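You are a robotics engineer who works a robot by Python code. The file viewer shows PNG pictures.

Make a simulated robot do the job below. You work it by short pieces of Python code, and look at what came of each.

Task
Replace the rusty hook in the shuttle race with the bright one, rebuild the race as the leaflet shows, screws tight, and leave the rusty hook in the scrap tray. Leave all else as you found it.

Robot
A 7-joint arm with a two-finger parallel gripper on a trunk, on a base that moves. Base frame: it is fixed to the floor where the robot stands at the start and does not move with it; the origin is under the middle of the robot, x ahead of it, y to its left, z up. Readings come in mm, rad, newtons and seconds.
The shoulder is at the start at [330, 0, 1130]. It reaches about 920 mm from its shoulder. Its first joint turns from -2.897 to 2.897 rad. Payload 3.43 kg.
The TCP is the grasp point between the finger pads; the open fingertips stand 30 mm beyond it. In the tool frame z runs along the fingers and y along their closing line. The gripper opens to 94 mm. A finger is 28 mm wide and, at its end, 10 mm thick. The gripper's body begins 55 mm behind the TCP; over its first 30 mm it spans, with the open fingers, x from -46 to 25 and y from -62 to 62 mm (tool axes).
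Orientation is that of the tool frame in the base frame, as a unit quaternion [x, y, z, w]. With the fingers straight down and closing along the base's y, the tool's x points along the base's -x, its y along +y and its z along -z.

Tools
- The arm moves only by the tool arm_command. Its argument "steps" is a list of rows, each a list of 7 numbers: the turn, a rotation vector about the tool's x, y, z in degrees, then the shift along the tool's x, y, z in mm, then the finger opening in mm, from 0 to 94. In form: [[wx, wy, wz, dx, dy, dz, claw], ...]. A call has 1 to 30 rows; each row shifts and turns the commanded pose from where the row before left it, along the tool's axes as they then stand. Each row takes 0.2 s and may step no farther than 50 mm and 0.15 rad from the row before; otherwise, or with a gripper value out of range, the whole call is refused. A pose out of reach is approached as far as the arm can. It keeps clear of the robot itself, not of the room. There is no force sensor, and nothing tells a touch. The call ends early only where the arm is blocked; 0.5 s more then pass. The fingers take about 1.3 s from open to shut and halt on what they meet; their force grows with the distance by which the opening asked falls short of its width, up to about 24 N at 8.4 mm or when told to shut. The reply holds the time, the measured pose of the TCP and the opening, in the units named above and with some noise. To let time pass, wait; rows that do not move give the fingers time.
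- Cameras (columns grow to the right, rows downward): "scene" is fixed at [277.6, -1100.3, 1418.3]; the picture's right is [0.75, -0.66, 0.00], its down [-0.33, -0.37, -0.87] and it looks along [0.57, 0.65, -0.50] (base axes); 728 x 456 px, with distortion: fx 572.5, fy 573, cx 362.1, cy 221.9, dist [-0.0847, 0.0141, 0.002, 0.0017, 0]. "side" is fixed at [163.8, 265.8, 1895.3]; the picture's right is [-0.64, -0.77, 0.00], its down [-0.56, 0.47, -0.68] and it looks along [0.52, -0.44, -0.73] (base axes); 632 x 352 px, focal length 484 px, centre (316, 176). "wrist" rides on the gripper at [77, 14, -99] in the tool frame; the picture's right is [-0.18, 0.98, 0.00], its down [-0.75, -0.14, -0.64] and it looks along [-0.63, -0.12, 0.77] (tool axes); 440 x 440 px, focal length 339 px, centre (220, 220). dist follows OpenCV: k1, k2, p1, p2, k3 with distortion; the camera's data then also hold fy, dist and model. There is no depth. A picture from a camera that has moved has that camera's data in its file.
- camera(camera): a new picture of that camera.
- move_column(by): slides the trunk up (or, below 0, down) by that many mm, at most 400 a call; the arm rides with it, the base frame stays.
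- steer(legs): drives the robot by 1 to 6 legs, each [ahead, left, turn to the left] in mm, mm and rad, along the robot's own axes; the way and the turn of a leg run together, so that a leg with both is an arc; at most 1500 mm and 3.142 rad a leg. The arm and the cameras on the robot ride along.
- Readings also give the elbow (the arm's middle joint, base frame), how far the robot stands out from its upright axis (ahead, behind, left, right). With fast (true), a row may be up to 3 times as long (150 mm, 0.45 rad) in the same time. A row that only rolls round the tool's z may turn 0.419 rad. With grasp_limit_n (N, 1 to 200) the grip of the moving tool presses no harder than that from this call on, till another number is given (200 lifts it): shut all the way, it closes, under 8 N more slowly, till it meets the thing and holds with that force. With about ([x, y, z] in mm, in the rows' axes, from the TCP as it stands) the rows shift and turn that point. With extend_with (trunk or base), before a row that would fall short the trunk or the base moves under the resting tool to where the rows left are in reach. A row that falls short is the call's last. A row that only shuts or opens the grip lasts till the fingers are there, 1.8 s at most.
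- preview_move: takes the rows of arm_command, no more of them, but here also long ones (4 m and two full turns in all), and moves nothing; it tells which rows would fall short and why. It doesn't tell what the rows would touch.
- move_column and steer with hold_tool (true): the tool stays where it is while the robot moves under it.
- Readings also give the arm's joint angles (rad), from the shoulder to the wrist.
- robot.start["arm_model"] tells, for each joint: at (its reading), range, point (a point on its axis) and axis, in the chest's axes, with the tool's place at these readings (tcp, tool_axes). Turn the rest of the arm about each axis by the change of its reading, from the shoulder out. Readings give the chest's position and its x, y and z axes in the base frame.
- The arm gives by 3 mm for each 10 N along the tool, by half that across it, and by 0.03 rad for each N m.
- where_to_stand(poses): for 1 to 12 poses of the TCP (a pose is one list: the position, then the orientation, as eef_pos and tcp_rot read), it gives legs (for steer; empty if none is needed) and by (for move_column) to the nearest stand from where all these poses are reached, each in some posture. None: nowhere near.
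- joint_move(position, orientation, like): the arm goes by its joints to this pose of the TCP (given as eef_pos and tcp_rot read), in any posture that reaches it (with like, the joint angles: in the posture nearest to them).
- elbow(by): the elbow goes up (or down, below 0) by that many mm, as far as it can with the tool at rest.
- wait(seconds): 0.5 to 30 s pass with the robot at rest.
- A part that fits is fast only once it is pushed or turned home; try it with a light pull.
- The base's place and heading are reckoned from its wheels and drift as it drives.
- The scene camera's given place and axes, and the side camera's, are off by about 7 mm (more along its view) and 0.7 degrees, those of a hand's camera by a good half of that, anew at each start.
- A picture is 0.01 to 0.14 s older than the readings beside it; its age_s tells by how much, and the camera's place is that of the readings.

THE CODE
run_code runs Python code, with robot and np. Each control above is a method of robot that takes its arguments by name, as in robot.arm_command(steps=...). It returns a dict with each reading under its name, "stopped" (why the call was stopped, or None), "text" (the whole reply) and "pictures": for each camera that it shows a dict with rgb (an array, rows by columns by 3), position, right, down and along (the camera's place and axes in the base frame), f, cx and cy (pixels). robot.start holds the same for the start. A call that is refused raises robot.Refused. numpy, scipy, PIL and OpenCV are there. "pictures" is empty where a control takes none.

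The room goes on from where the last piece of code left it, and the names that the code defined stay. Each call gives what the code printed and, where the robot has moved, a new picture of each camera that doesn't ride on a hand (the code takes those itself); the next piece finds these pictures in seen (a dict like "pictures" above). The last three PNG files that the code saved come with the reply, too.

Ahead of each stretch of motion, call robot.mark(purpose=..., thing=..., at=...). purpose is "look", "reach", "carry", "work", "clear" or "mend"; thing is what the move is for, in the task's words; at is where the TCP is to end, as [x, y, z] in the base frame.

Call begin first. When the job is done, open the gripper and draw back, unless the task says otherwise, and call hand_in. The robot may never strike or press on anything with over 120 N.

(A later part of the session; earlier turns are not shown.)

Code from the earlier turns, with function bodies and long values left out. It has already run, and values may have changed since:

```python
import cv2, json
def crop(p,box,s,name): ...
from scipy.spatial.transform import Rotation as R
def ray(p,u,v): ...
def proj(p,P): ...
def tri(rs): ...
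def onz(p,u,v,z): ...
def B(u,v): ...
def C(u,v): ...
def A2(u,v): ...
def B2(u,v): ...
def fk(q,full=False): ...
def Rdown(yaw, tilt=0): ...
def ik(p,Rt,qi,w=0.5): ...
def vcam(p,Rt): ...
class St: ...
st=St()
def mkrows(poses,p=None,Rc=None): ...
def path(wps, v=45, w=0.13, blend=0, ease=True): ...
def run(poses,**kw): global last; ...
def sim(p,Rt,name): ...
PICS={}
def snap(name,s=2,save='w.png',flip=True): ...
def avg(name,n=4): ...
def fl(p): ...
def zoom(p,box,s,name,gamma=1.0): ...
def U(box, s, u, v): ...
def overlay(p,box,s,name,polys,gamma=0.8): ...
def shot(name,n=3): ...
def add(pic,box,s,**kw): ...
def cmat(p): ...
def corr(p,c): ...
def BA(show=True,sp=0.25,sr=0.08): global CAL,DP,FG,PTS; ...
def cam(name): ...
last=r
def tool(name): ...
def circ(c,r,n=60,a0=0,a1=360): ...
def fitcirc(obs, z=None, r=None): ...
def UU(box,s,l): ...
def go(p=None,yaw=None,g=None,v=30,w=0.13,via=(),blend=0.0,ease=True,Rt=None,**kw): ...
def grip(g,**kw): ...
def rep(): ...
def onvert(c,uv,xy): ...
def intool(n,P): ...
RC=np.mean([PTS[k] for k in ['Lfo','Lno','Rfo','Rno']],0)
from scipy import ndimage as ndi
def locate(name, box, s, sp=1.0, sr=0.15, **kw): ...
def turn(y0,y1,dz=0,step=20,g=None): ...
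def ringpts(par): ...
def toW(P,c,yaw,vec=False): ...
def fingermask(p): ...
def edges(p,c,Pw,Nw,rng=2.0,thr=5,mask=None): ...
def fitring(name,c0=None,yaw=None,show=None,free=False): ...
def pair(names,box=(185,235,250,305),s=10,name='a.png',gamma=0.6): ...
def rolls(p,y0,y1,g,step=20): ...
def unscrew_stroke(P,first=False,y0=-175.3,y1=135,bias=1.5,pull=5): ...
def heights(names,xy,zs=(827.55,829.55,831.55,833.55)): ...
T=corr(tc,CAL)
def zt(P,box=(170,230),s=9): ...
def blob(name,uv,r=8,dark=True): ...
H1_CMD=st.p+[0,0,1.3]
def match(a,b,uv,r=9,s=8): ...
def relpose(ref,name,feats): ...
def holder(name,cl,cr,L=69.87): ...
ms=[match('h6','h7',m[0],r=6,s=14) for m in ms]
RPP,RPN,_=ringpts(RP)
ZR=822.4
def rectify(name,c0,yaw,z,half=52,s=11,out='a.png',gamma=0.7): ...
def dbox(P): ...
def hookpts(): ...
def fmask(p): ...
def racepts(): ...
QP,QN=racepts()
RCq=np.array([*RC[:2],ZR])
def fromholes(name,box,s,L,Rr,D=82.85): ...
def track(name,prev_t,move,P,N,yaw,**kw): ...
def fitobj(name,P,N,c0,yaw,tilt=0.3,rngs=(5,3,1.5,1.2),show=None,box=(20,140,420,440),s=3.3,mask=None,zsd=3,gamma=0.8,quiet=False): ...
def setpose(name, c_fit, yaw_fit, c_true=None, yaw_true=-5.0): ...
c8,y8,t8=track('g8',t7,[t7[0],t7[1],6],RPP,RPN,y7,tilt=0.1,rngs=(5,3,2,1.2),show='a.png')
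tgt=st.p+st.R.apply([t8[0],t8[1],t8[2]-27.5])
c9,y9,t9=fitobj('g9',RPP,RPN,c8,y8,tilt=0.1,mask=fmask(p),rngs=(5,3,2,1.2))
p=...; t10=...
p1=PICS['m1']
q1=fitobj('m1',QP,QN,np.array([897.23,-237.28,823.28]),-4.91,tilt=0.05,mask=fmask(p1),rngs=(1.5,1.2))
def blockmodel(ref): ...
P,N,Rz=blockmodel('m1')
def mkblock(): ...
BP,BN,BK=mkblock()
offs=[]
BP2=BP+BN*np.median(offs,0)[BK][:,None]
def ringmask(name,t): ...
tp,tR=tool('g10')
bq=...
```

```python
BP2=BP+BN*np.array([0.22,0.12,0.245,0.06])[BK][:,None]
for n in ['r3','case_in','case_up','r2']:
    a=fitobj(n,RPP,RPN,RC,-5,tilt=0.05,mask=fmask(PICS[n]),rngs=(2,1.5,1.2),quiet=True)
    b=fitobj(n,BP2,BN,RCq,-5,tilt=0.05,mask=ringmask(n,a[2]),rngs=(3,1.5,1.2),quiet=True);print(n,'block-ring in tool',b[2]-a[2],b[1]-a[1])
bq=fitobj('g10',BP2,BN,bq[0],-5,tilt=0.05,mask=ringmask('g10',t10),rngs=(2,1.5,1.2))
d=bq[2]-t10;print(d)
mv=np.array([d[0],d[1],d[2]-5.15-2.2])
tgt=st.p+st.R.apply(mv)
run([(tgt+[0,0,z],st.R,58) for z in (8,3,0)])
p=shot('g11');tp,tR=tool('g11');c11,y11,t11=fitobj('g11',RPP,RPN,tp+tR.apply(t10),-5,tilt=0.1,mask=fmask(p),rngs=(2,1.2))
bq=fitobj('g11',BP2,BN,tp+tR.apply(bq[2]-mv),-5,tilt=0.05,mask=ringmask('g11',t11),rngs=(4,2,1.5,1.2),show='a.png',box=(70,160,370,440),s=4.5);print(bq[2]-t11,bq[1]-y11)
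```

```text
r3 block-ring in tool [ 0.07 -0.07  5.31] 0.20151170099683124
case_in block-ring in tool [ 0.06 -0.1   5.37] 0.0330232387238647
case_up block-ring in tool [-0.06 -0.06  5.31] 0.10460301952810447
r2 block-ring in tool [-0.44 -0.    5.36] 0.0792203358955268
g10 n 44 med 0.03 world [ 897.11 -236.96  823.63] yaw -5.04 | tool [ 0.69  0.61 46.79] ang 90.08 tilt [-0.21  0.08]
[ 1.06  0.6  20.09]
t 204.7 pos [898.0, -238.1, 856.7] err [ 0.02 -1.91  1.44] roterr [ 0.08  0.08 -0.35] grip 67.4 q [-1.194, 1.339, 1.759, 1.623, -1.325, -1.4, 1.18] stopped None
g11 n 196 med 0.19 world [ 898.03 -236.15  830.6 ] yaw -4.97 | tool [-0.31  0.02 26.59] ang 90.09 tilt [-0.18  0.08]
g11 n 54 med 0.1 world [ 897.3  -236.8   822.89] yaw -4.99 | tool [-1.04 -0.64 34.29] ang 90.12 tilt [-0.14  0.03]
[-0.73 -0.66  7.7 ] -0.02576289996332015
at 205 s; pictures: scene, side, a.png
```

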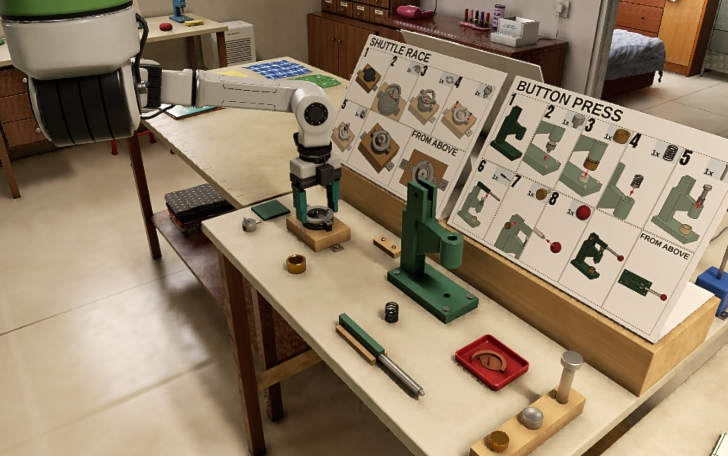

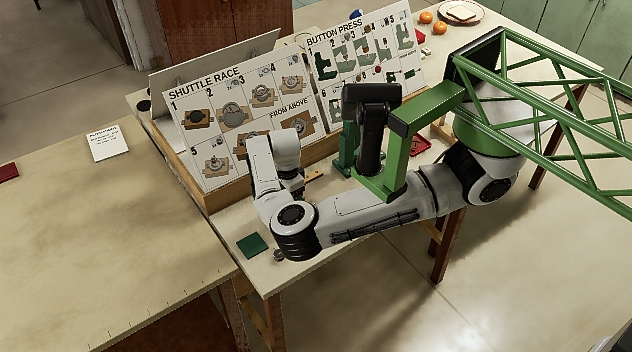

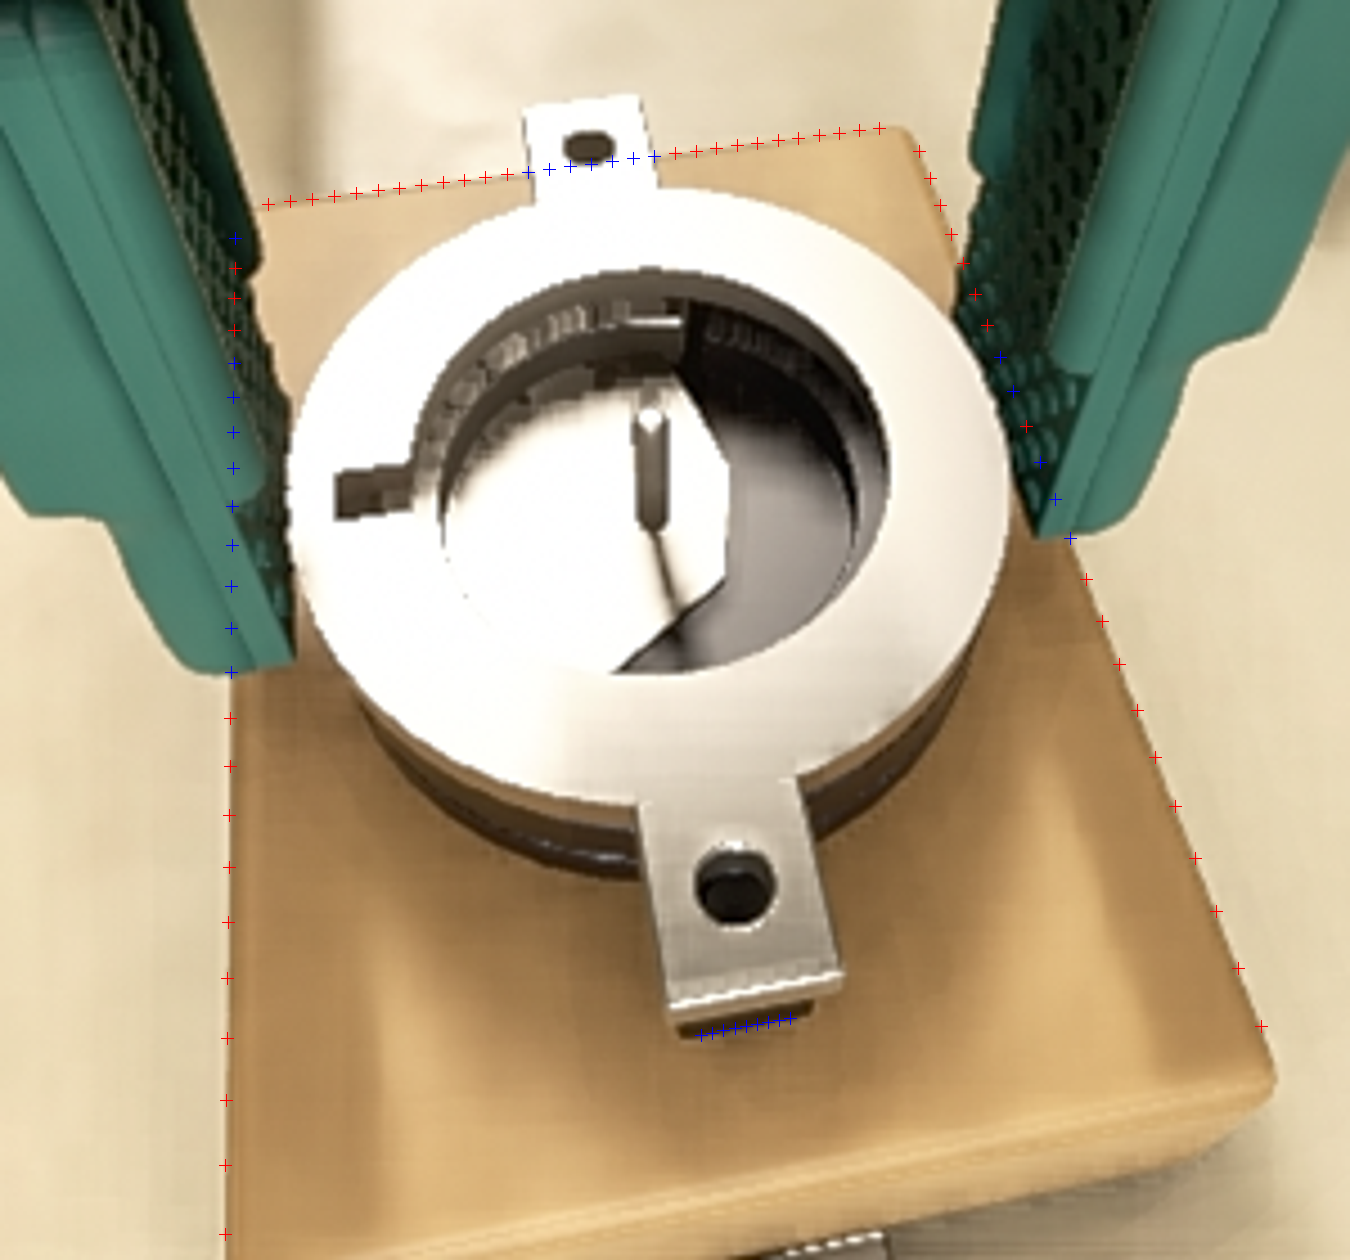

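```python
def ringcheck(name,prev,mv,show='a.png'):
    p=shot(name);tp,tR=tool(name);a=fitobj(name,RPP,RPN,tp+tR.apply(t11),-5,tilt=0.1,mask=fmask(p),rngs=(2,1.2),quiet=True)
    b=fitobj(name,BP2,BN,tp+tR.apply(prev-np.array(mv)),-5,tilt=0.05,mask=ringmask(name,a[2])|ndi.binary_dilation(fingermask(p),iterations=1),rngs=(3,2,1.5,1.2),show=show,box=(70,160,370,440),s=4.5,quiet=True)
    print(name,'ring',a[2],'race-ring',b[2]-a[2],'dyaw',round(b[1]-a[1],2));return b[2],b[2]-a[2]
mv=[-0.75,-0.6,1.5];tgt=st.p+st.R.apply(mv)
run([(tgt,st.R,58),(tgt,st.R,58)])
bt,d=ringcheck('g12',bq[2],mv)
mv=[d[0] if abs(d[0])>0.15 else 0,d[1]+0.07 if abs(d[1]+0.07)>0.15 else 0,d[2]-5.3+0.4];tgt=st.p+st.R.apply(mv)
run([(tgt+[0,0,0.6],st.R,58),(tgt,st.R,58)])
bt,d=ringcheck('g13',bt,mv)
```

```text
t 205.1 pos [897.0, -238.3, 854.4] err [-0.32 -1.41  0.64] roterr [ 0.08  0.08 -0.35] grip 67.4 q [-1.194, 1.337, 1.763, 1.623, -1.321, -1.398, 1.178] stopped None
g12 ring [-0.34  0.01 26.64] race-ring [ 0.18 -0.2   5.96] dyaw 0.04
t 205.7 pos [897.1, -238.1, 853.9] err [-0.24 -1.39  1.2 ] roterr [ 0.08  0.08 -0.35] grip 67.4 q [-1.194, 1.335, 1.763, 1.623, -1.321, -1.398, 1.18] stopped None
g13 ring [-0.34  0.01 26.64] race-ring [-0.03 -0.3   5.52] dyaw -0.0
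at 206 s; pictures: scene, side, a.png
```

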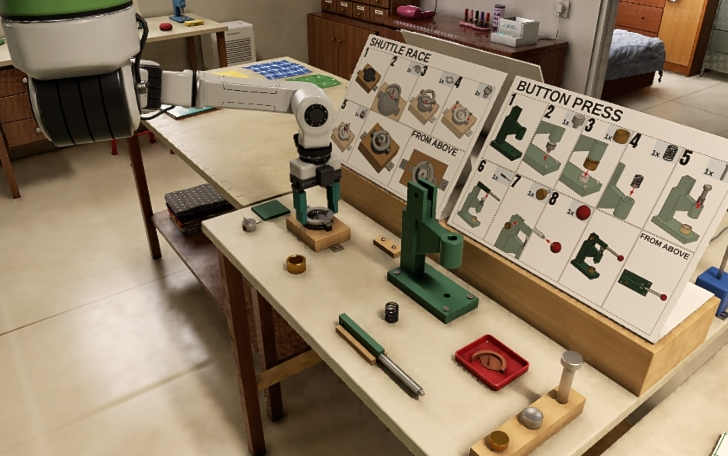

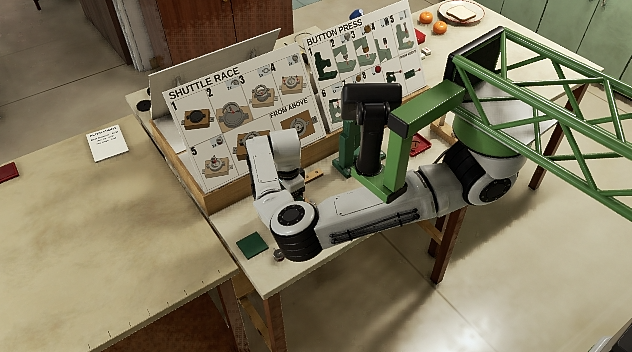

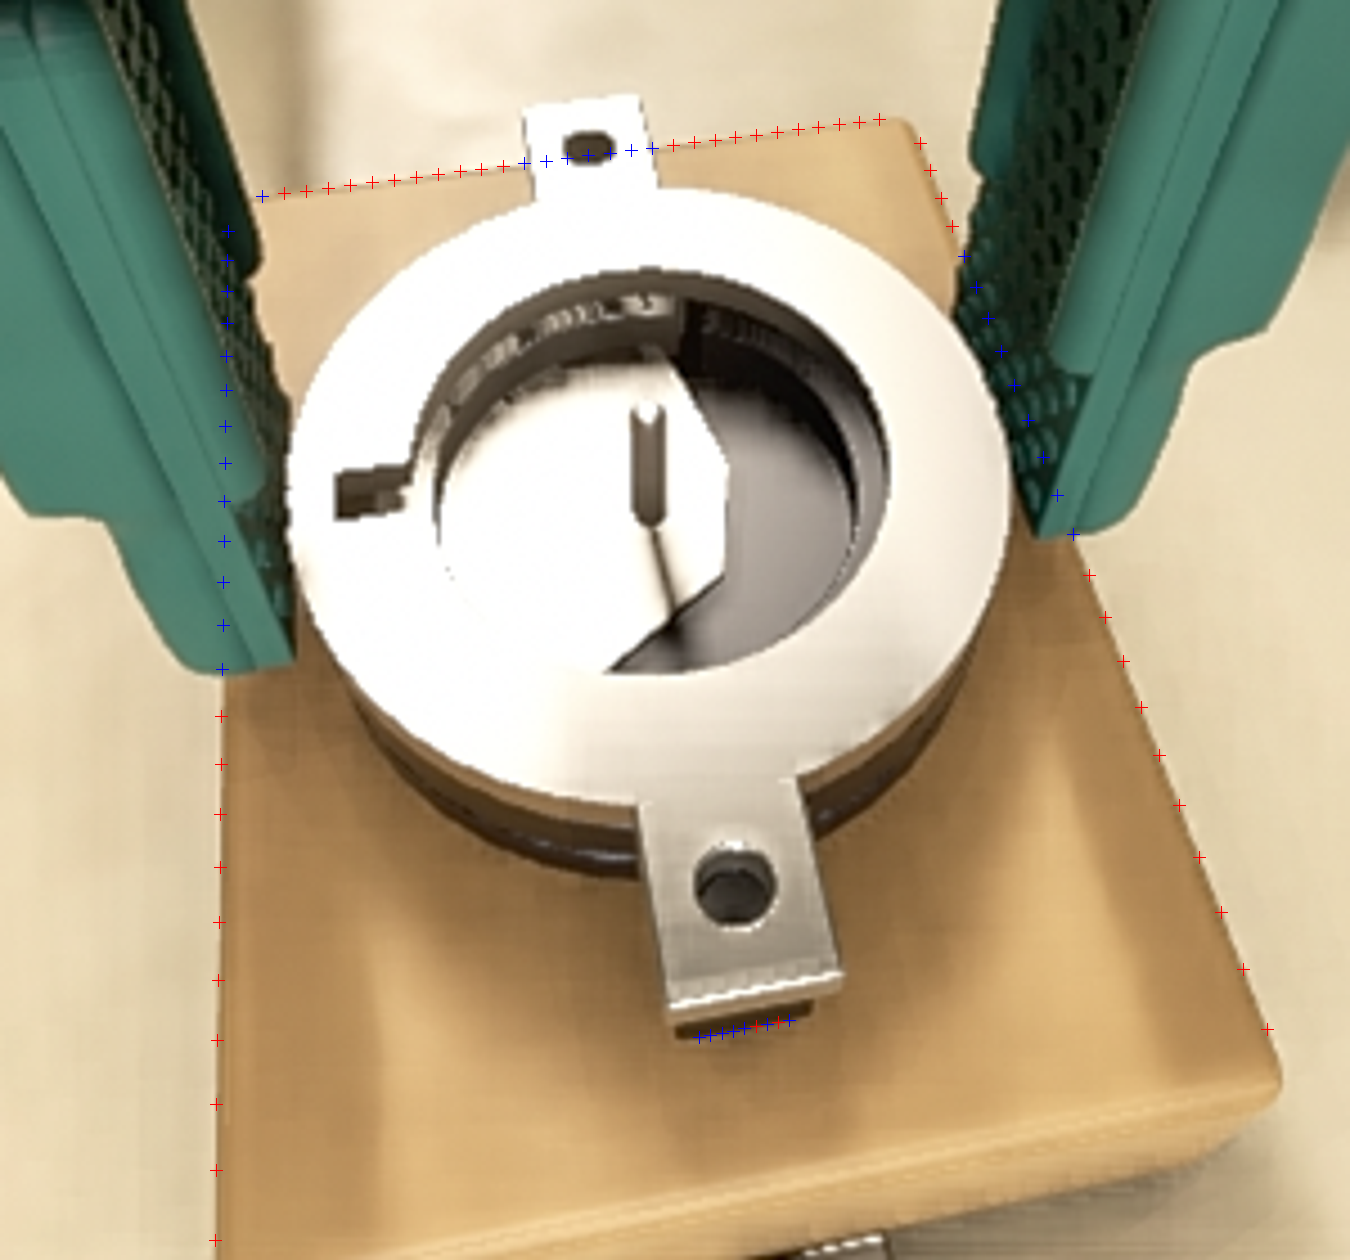

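```python
robot.mark(purpose="clear",thing="ring",at=(st.p+[0,0,25]).round().tolist())
grip(78);bt,d=ringcheck('g14',bt,[0,0,0],show='b.png')
if np.abs(d[:2]).max()<0.5:
    tgt=H1_CMD+[0,0,14]
    robot.mark(purpose="reach",thing="left screw",at=H1_CMD.round().tolist())
    ps=path([(st.p+[0,0,26],st.R,78),((925,-290,890),Rdown(-50),45),(tgt+[-6,8,38],Rdown(-8),20),(tgt+[0,0,10],Rdown(-5.3),20),(tgt,Rdown(-5.3),20)],v=28,w=0.145,blend=0.6)
    print(len(ps),robot.preview_move(steps=mkrows(ps))['text'])
    run(ps);print(last['elbow'])
    p=shot('a1');zoom(p,(150,235,330,340),8,'a.png',0.7)
```

```text
t 206.5 pos [898.5, -236.3, 852.7] err [1.16 0.41 0.  ] roterr [ 0.08  0.08 -0.35] grip 78.1 q [-1.189, 1.347, 1.777, 1.62, -1.332, -1.384, 1.176] stopped None
g14 ring [-0.25  0.05 26.17] race-ring [-0.69 -0.5   5.69] dyaw -0.06
at 207 s; pictures: scene, side, b.png
```

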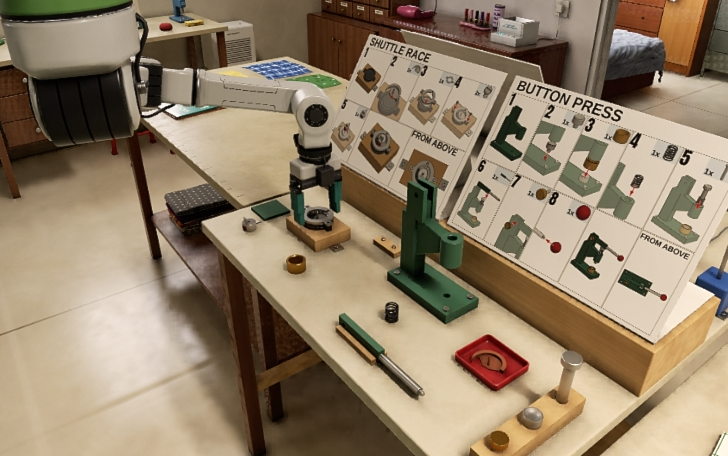

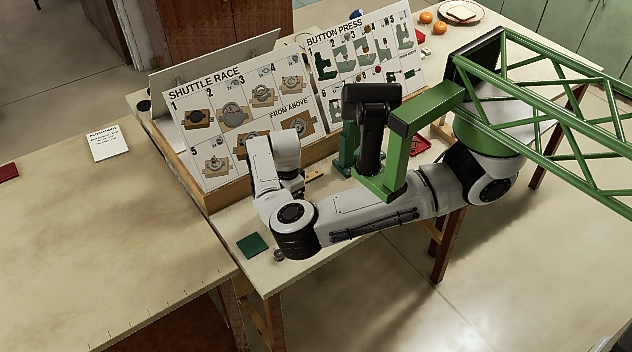

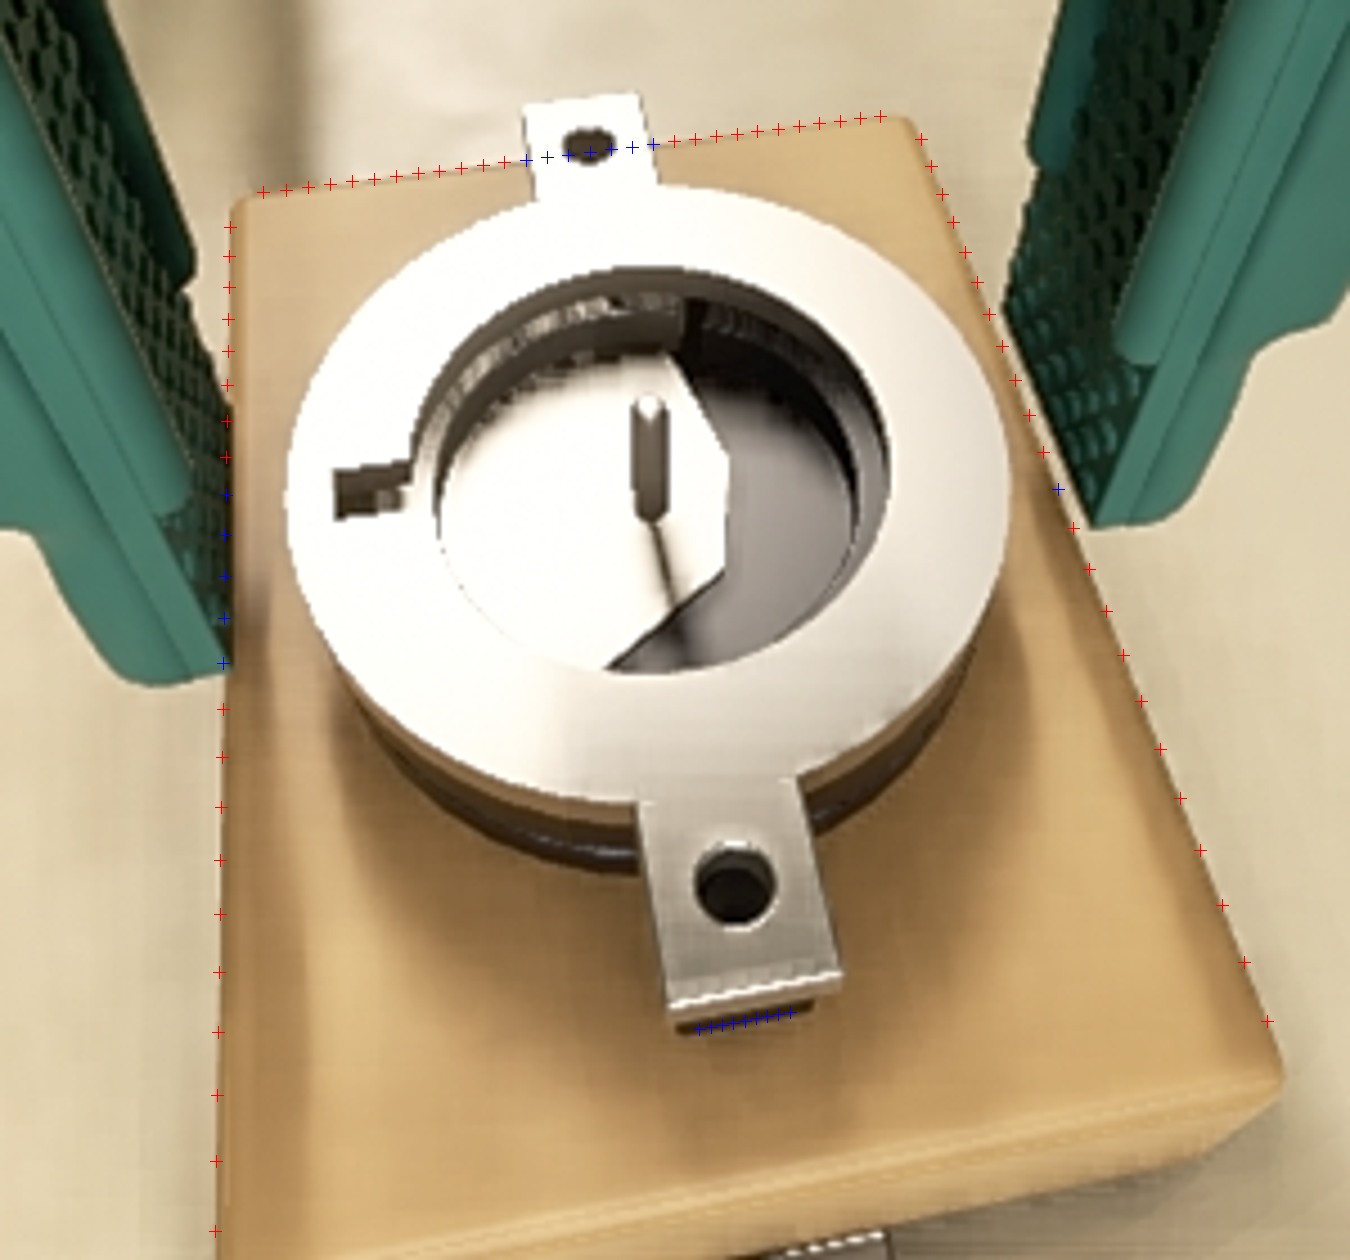

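```python
def ringoff(name,t):
    p=PICS[name];tp,tR=tool(name);a=fitobj(name,RPP,RPN,tp+tR.apply(t),-5,tilt=0.02,mask=fmask(p),rngs=(3,2,1.2),quiet=True)
    m=ringmask(name,a[2])|ndi.binary_dilation(fingermask(p),iterations=1)
    b=fitobj(name,BP2,BN,a[0]-[0,0,5.33],-5,tilt=0.02,zsd=0.01,mask=m,rngs=(3,2,1.5,1.2),quiet=True)
    b2=fitobj(name,BP2,BN,a[0]-[0,0,5.33],-5,tilt=0.02,mask=m,rngs=(3,2,1.5,1.2),quiet=True)
    print(name,'fixed z',b[2]-a[2],round(b[1]-a[1],2),'free z',b2[2]-a[2])
ringoff('g13',t11);ringoff('g14',t11);ringoff('case_in',[0.9,7.07,39.2]);ringoff('r3',[1.8,7.7,39.2])
pair(['g13','g14'],box=(195,325,275,400),s=9,gamma=0.6)
```

```text
g13 fixed z [ 0.07 -0.26  5.33] 0.03 free z [-0.04 -0.31  5.52]
g14 fixed z [-0.34 -0.48  5.33] -0.04 free z [-0.71 -0.51  5.72]
case_in fixed z [ 0.09 -0.1   5.33] 0.11 free z [ 0.05 -0.1   5.37]
r3 fixed z [ 0.05 -0.07  5.33] 0.2 free z [ 0.06 -0.07  5.32]
at 207 s; pictures: a.png
```

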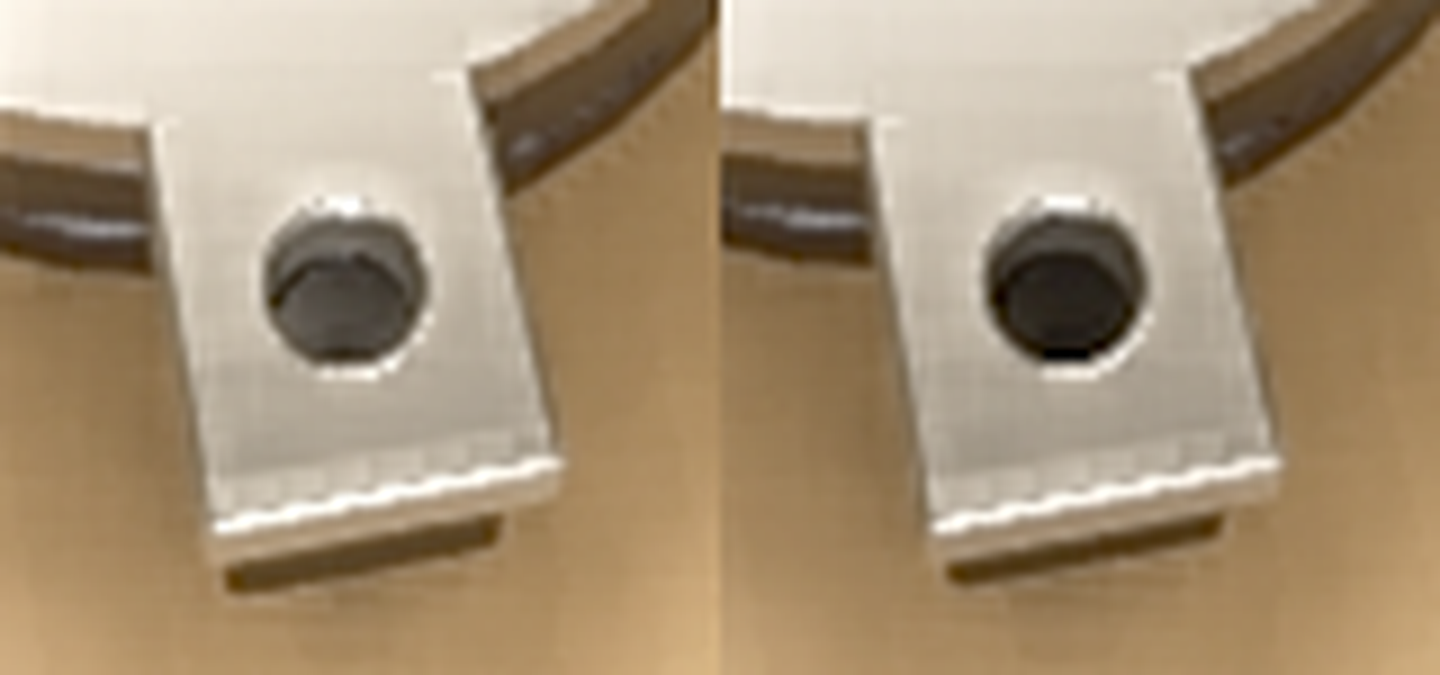

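```python
tgt=H1_CMD+[0,0,14]
robot.mark(purpose="reach",thing="left screw",at=H1_CMD.round().tolist())
ps=path([(st.p+[0,0,26],st.R,78),((925,-290,890),Rdown(-50),45),(tgt+[-6,8,38],Rdown(-8),20),(tgt+[0,0,10],Rdown(-5.3),20),(tgt,Rdown(-5.3),20)],v=28,w=0.145,blend=0.6)
print(len(ps),robot.preview_move(steps=mkrows(ps))['text'])
run(ps);print(last['elbow'])
p=shot('a1');zoom(p,(150,235,330,340),8,'a.png',0.7)
```

```text
14 every row is in reach
t 209.8 pos [972.5, -360.4, 837.9] err [-0.49  0.53  0.7 ] roterr [ 0.12  0.11 -0.66] grip 19.9 q [-0.833, 1.208, 1.602, 1.401, -1.216, -1.484, -0.487] stopped None
[718.8, -154.7, 1086.0]
at 210 s; pictures: scene, side, a.png
```

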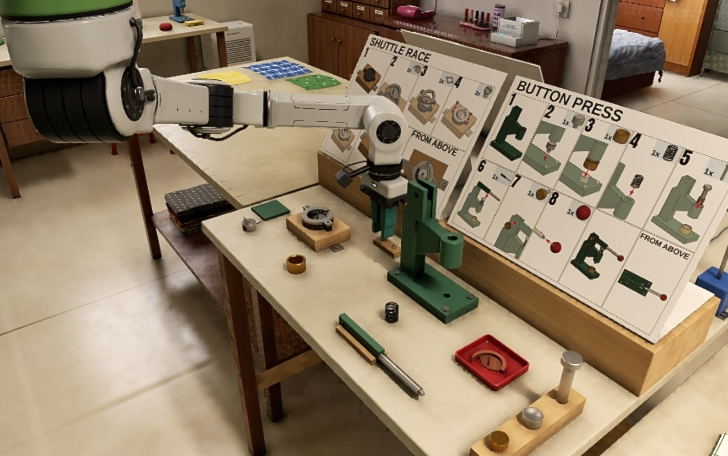

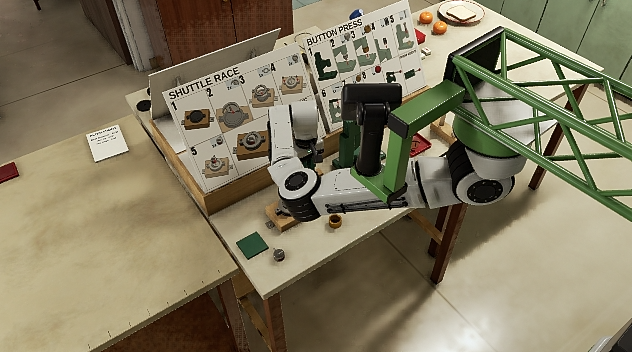

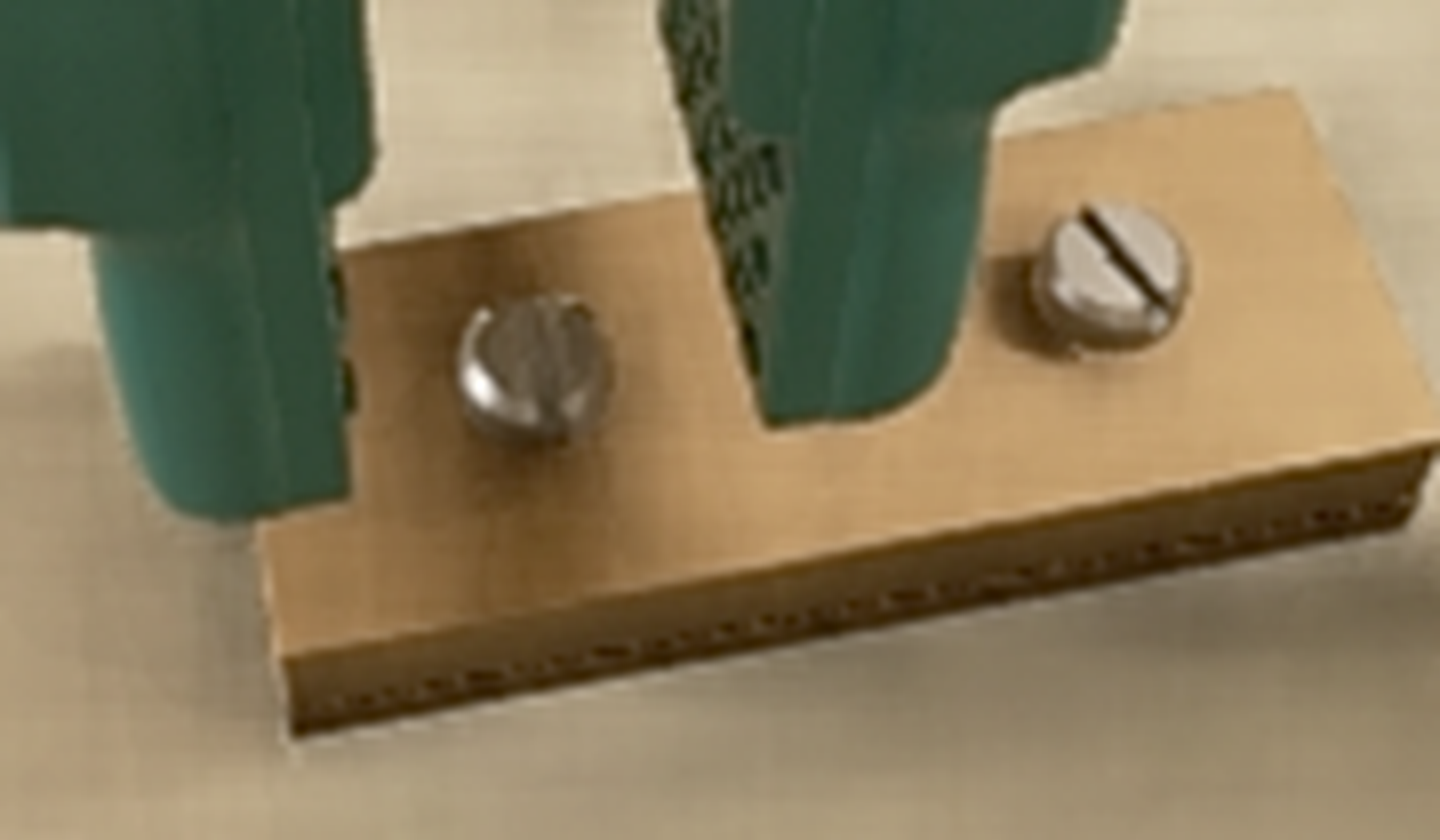

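```python
holder('a1',U((150,235),8,283,659),U((150,235),8,1440,440))
for z in [40,41,42,43]: print(z,onz(T,*U((150,235),8,539,353),z),onz(T,*U((150,235),8,1117,262),z))
holder('h6',ms[0][0]*0+np.array([343.21,115.86]),np.array([181.21,145.04]))
for z in [32,33,34,35]: print(z,onz(T,*U((70,245),7,456,272),z))
for z in [44,45,46,47,48]:
    uv=zt(circ([0,-0.6,z],4.7),(150,235),8);print('head',z,uv[uv[:,1].argmax()],uv[:,0].min(),uv[:,0].max())
```

```text
z 49.03388042021856 H1 [-0.39 -0.68 49.03] H2 [ -1.21 -36.84  49.03]
40 [ 1.43 -0.94 40.  ] [  1.38 -35.58  40.  ]
41 [ 0.86 -1.03 41.  ] [  0.81 -35.93  41.  ]
42 [ 0.28 -1.13 42.  ] [  0.24 -36.28  42.  ]
43 [-0.29 -1.22 43.  ] [ -0.34 -36.63  43.  ]
z 39.25184382454903 H1 [ 0.65 35.68 39.25] H2 [ 0.05 -0.49 39.25]
32 [ 2.1  34.95 32.  ]
33 [ 1.5  35.13 33.  ]
34 [ 0.9 35.3 34. ]
35 [ 0.29 35.48 35.  ]
head 44 [526. 439.] 449.80691027726425 609.1370238335287
head 45 [526.13 447.35] 450.30153705323323 608.8721032601602
head 46 [526.26 455.61] 450.79146909117253 608.6096953129911
head 47 [526.4 463.8] 451.2767729153634 608.3497644144181
head 48 [526.53 471.91] 451.757513799133 608.0922756553655
at 210 s; pictures: none, as the robot has not moved
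```

```python
tgt=st.p+st.R.apply([-0.6,-0.9,16.0]);print(tgt,H1_CMD)
run([(tgt+[0,0,z],st.R,g) for z,g in ((10,17),(4,15),(1,15),(0,15))])
p=shot('a2');zoom(p,(150,215,340,320),7.5,'a.png',0.6)
```

```text
[ 973.5  -361.88  821.2 ] [ 972.99 -360.93  823.2 ]
t 210.9 pos [972.2, -363.0, 823.4] err [-1.3  -1.12  2.2 ] roterr [ 0.12  0.11 -0.43] grip 15.0 q [-0.826, 1.183, 1.609, 1.377, -1.196, -1.464, -0.483] stopped None
at 211 s; pictures: scene, side, a.png
```

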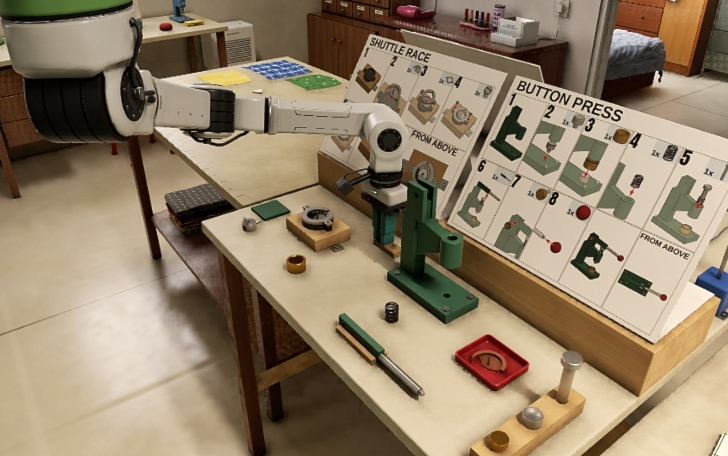

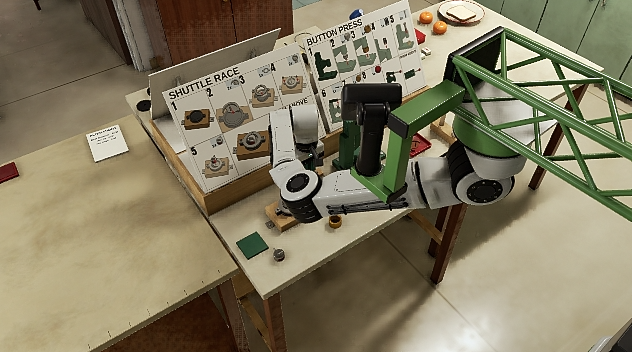

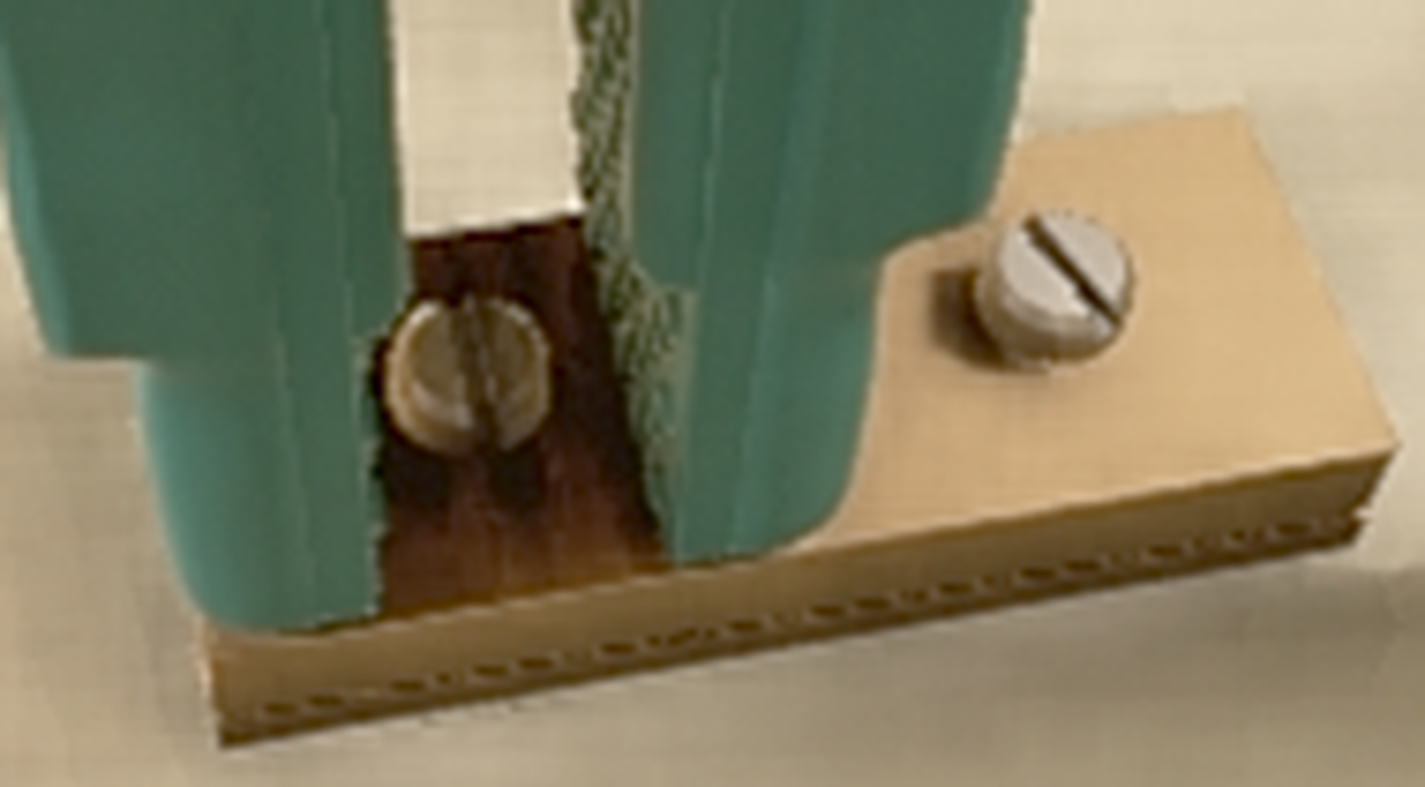

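```python
holder('a2',U((150,215),7.5,210,650),U((150,215),7.5,1402,446))
for z in [31,32,33]:
    uv=zt(circ([0,0,z],4.7),(150,215),7.5);u2=zt(circ([0,0,z-3.6],4.7),(150,215),7.5);print('head',z,uv[uv[:,1].argmax()],uv[:,0].min(),uv[:,0].max(),u2[:,1].min())
    print(onz(T,*U((150,215),7.5,468.5,378),z-1.9))
```

```text
z 32.0710125476574 H1 [ 0.23  0.95 32.07] H2 [ -0.14 -35.21  32.07]
head 31 [481.14 454.03] 405.1637431076696 564.5359713853352 284.0002010077784
[ 0.57  1.04 29.1 ]
head 32 [481.34 462.94] 405.7423963451985 564.304271049639 293.5804479439348
[-0.06  0.95 30.1 ]
head 33 [481.53 471.76] 406.3151935203095 564.0749137077469 303.0640015683947
[-0.69  0.87 31.1 ]
at 211 s; pictures: none, as the robot has not moved
```

```python
P=st.p+st.R.apply([0,0.8,-0.4])
run([(P,st.R,15),(P,st.R,0)])
p=shot('a3')
robot.mark(purpose="carry",thing="left screw",at=[901,-196,862])
run([(P+[0,0,z],st.R,0) for z in (2,6,13,21)])
p=shot('a4');pair(['h1','a3','a4'],box=(190,240,245,305),s=8,name='b.png',gamma=0.6)
if last['gripper_width']>6.5:
    tgt=np.array([900.8,-196.2,877])
    ps=path([(st.p+[-4,4,22],st.R,0),((945,-315,888),Rdown(25),0),((915,-235,892),Rdown(95),0),(tgt+[1,-3,7],Rdown(131),0),(tgt,Rdown(135),0)],v=28,w=0.145,blend=0.6)
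    print(len(ps),robot.preview_move(steps=mkrows(ps))['text'])
    run(ps);print(last['elbow'])
    p=shot('a5');tp,tR=tool('a5');ra=fitobj('a5',RPP,RPN,np.array([*RC[:2],827.55]),-5,tilt=0.05,mask=fmask(p),rngs=(7,4,2,1.2),show='a.png',box=(30,230,330,440),s=4.5)
    print('left hole in tool',intool('a5',ra[0]+R.from_euler('z',ra[1],degrees=True).apply([0,41.4,0])))
```

```text
t 211.8 pos [975.1, -361.5, 823.4] err [ 1.52 -0.42  1.8 ] roterr [ 0.12  0.11 -0.43] grip 7.5 q [-0.824, 1.185, 1.607, 1.375, -1.197, -1.466, -0.48] stopped None
t 213.0 pos [973.5, -362.1, 842.8] err [-0.08 -1.02  0.2 ] roterr [ 0.01  0.11 -0.43] grip 7.4 q [-0.829, 1.215, 1.6, 1.401, -1.223, -1.487, -0.494] stopped None
19 every row is in reach
t 217.2 pos [901.2, -197.0, 878.9] err [ 0.4 -0.8  1.9] roterr [-0.   -0.   -0.18] grip 7.4 q [-1.262, 1.052, 1.379, 1.607, -1.049, -1.754, -2.597] stopped None
[589.8, -84.3, 1040.2]
a5 n 162 med 0.22 world [ 900.7  -236.92  828.47] yaw -4.77 | tool [26.75 30.6  51.78] ang -40.49 tilt [-0.12  0.02]
left hole in tool [-0.14 -0.88 51.75]
at 217 s; pictures: scene, side, b.png, a.png
```

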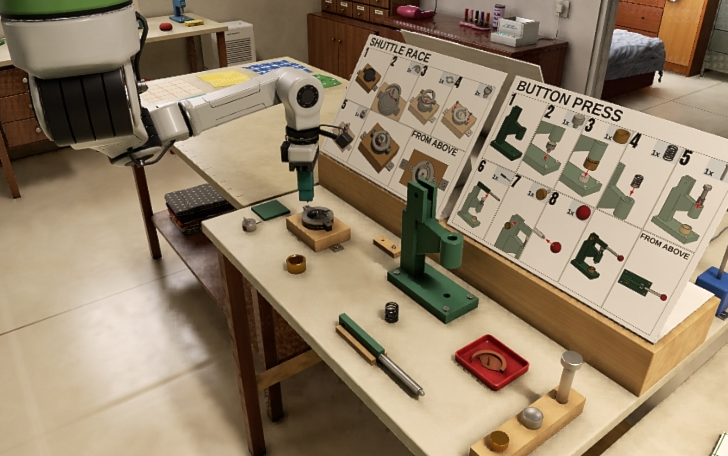

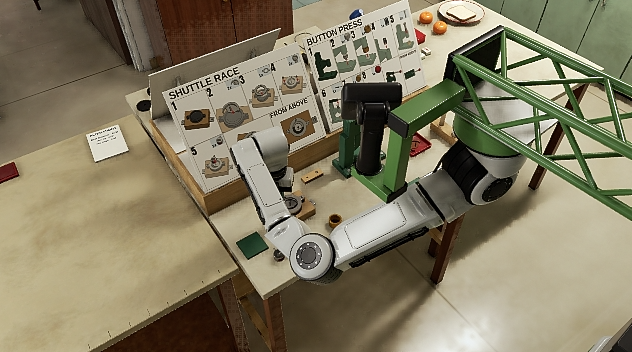

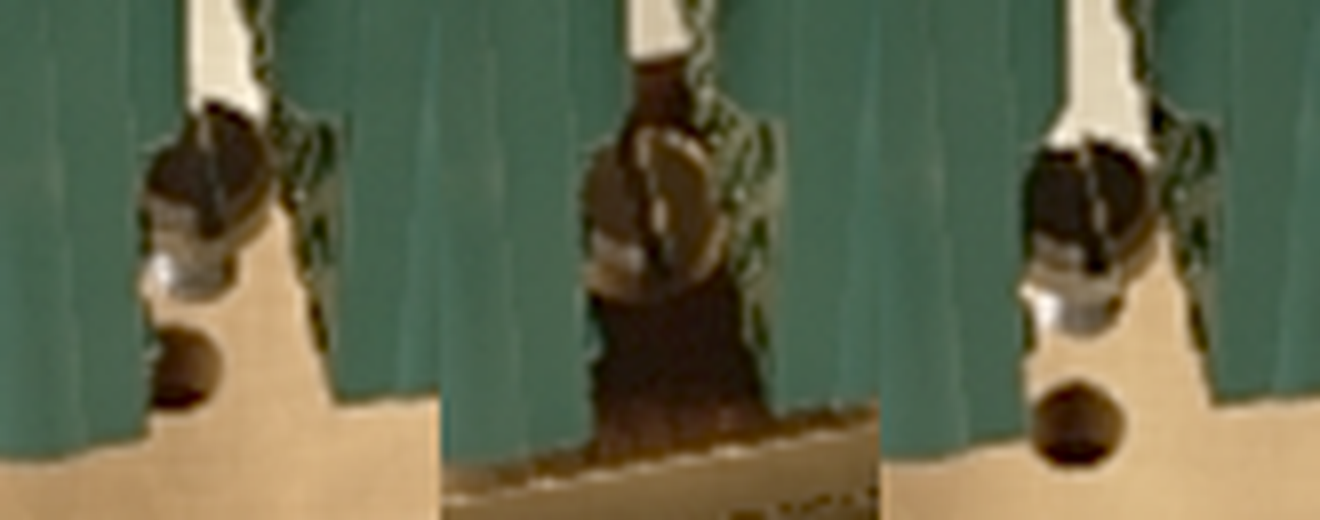

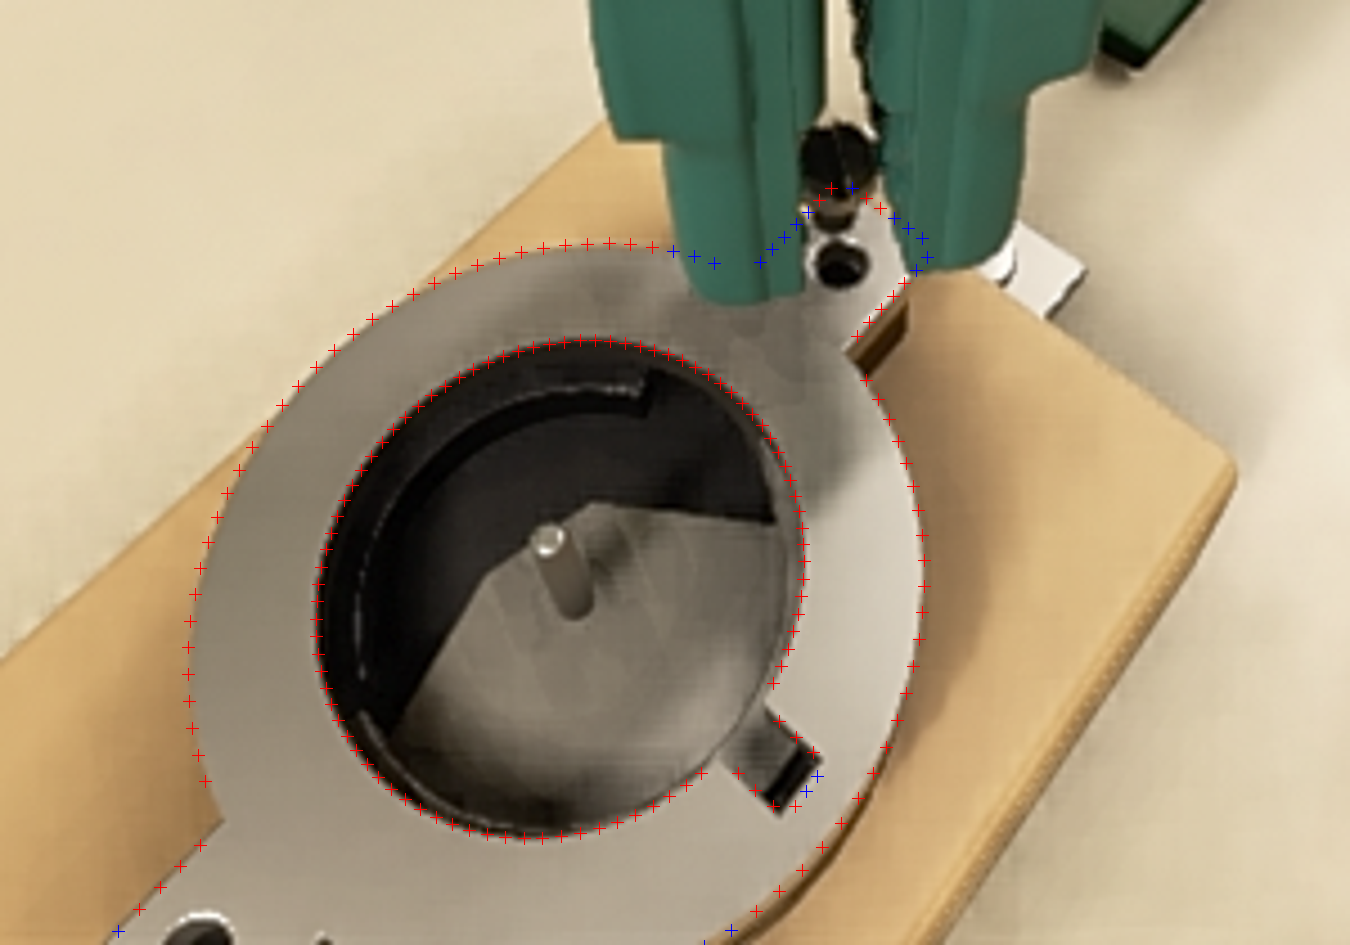

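```python
def holecheck(name,side,prev,mv,yaw=-4.9,show=None):
    p=shot(name);tp,tR=tool(name);a=fitobj(name,RPP,RPN,tp+tR.apply(np.array(prev)-mv),yaw,tilt=0.05,mask=fmask(p)|fingermask(p),rngs=(4,2,1.5,1.2),show=show,box=(30,150,410,420),s=3.5)
    h=intool(name,a[0]+R.from_euler('z',a[1],degrees=True).apply([0,41.4*side,0]));print('hole in tool',h);return a[2],h
mv=np.array([0.05,-0.3,8.7]);tgt=st.p+st.R.apply(mv)
run([(tgt+[0,0,3],st.R,0),(tgt,st.R,0),(tgt,st.R,0)])
rt,h=holecheck('a6',1,ra[2],mv);pair(['a5','a6'],box=(190,245,245,305),s=12,gamma=0.6)
```

```text
t 217.9 pos [901.9, -195.7, 872.0] err [0.85 0.32 3.7 ] roterr [-0.04 -0.11 -0.54] grip 7.4 q [-1.262, 1.042, 1.386, 1.597, -1.037, -1.742, -2.587] stopped None
a6 n 156 med 0.29 world [ 899.09 -237.5   828.96] yaw -4.66 | tool [26.22 31.22 43.4 ] ang -40.81 tilt [-0.09  0.05]
hole in tool [-0.84 -0.11 43.39]
at 218 s; pictures: scene, side, a.png
```

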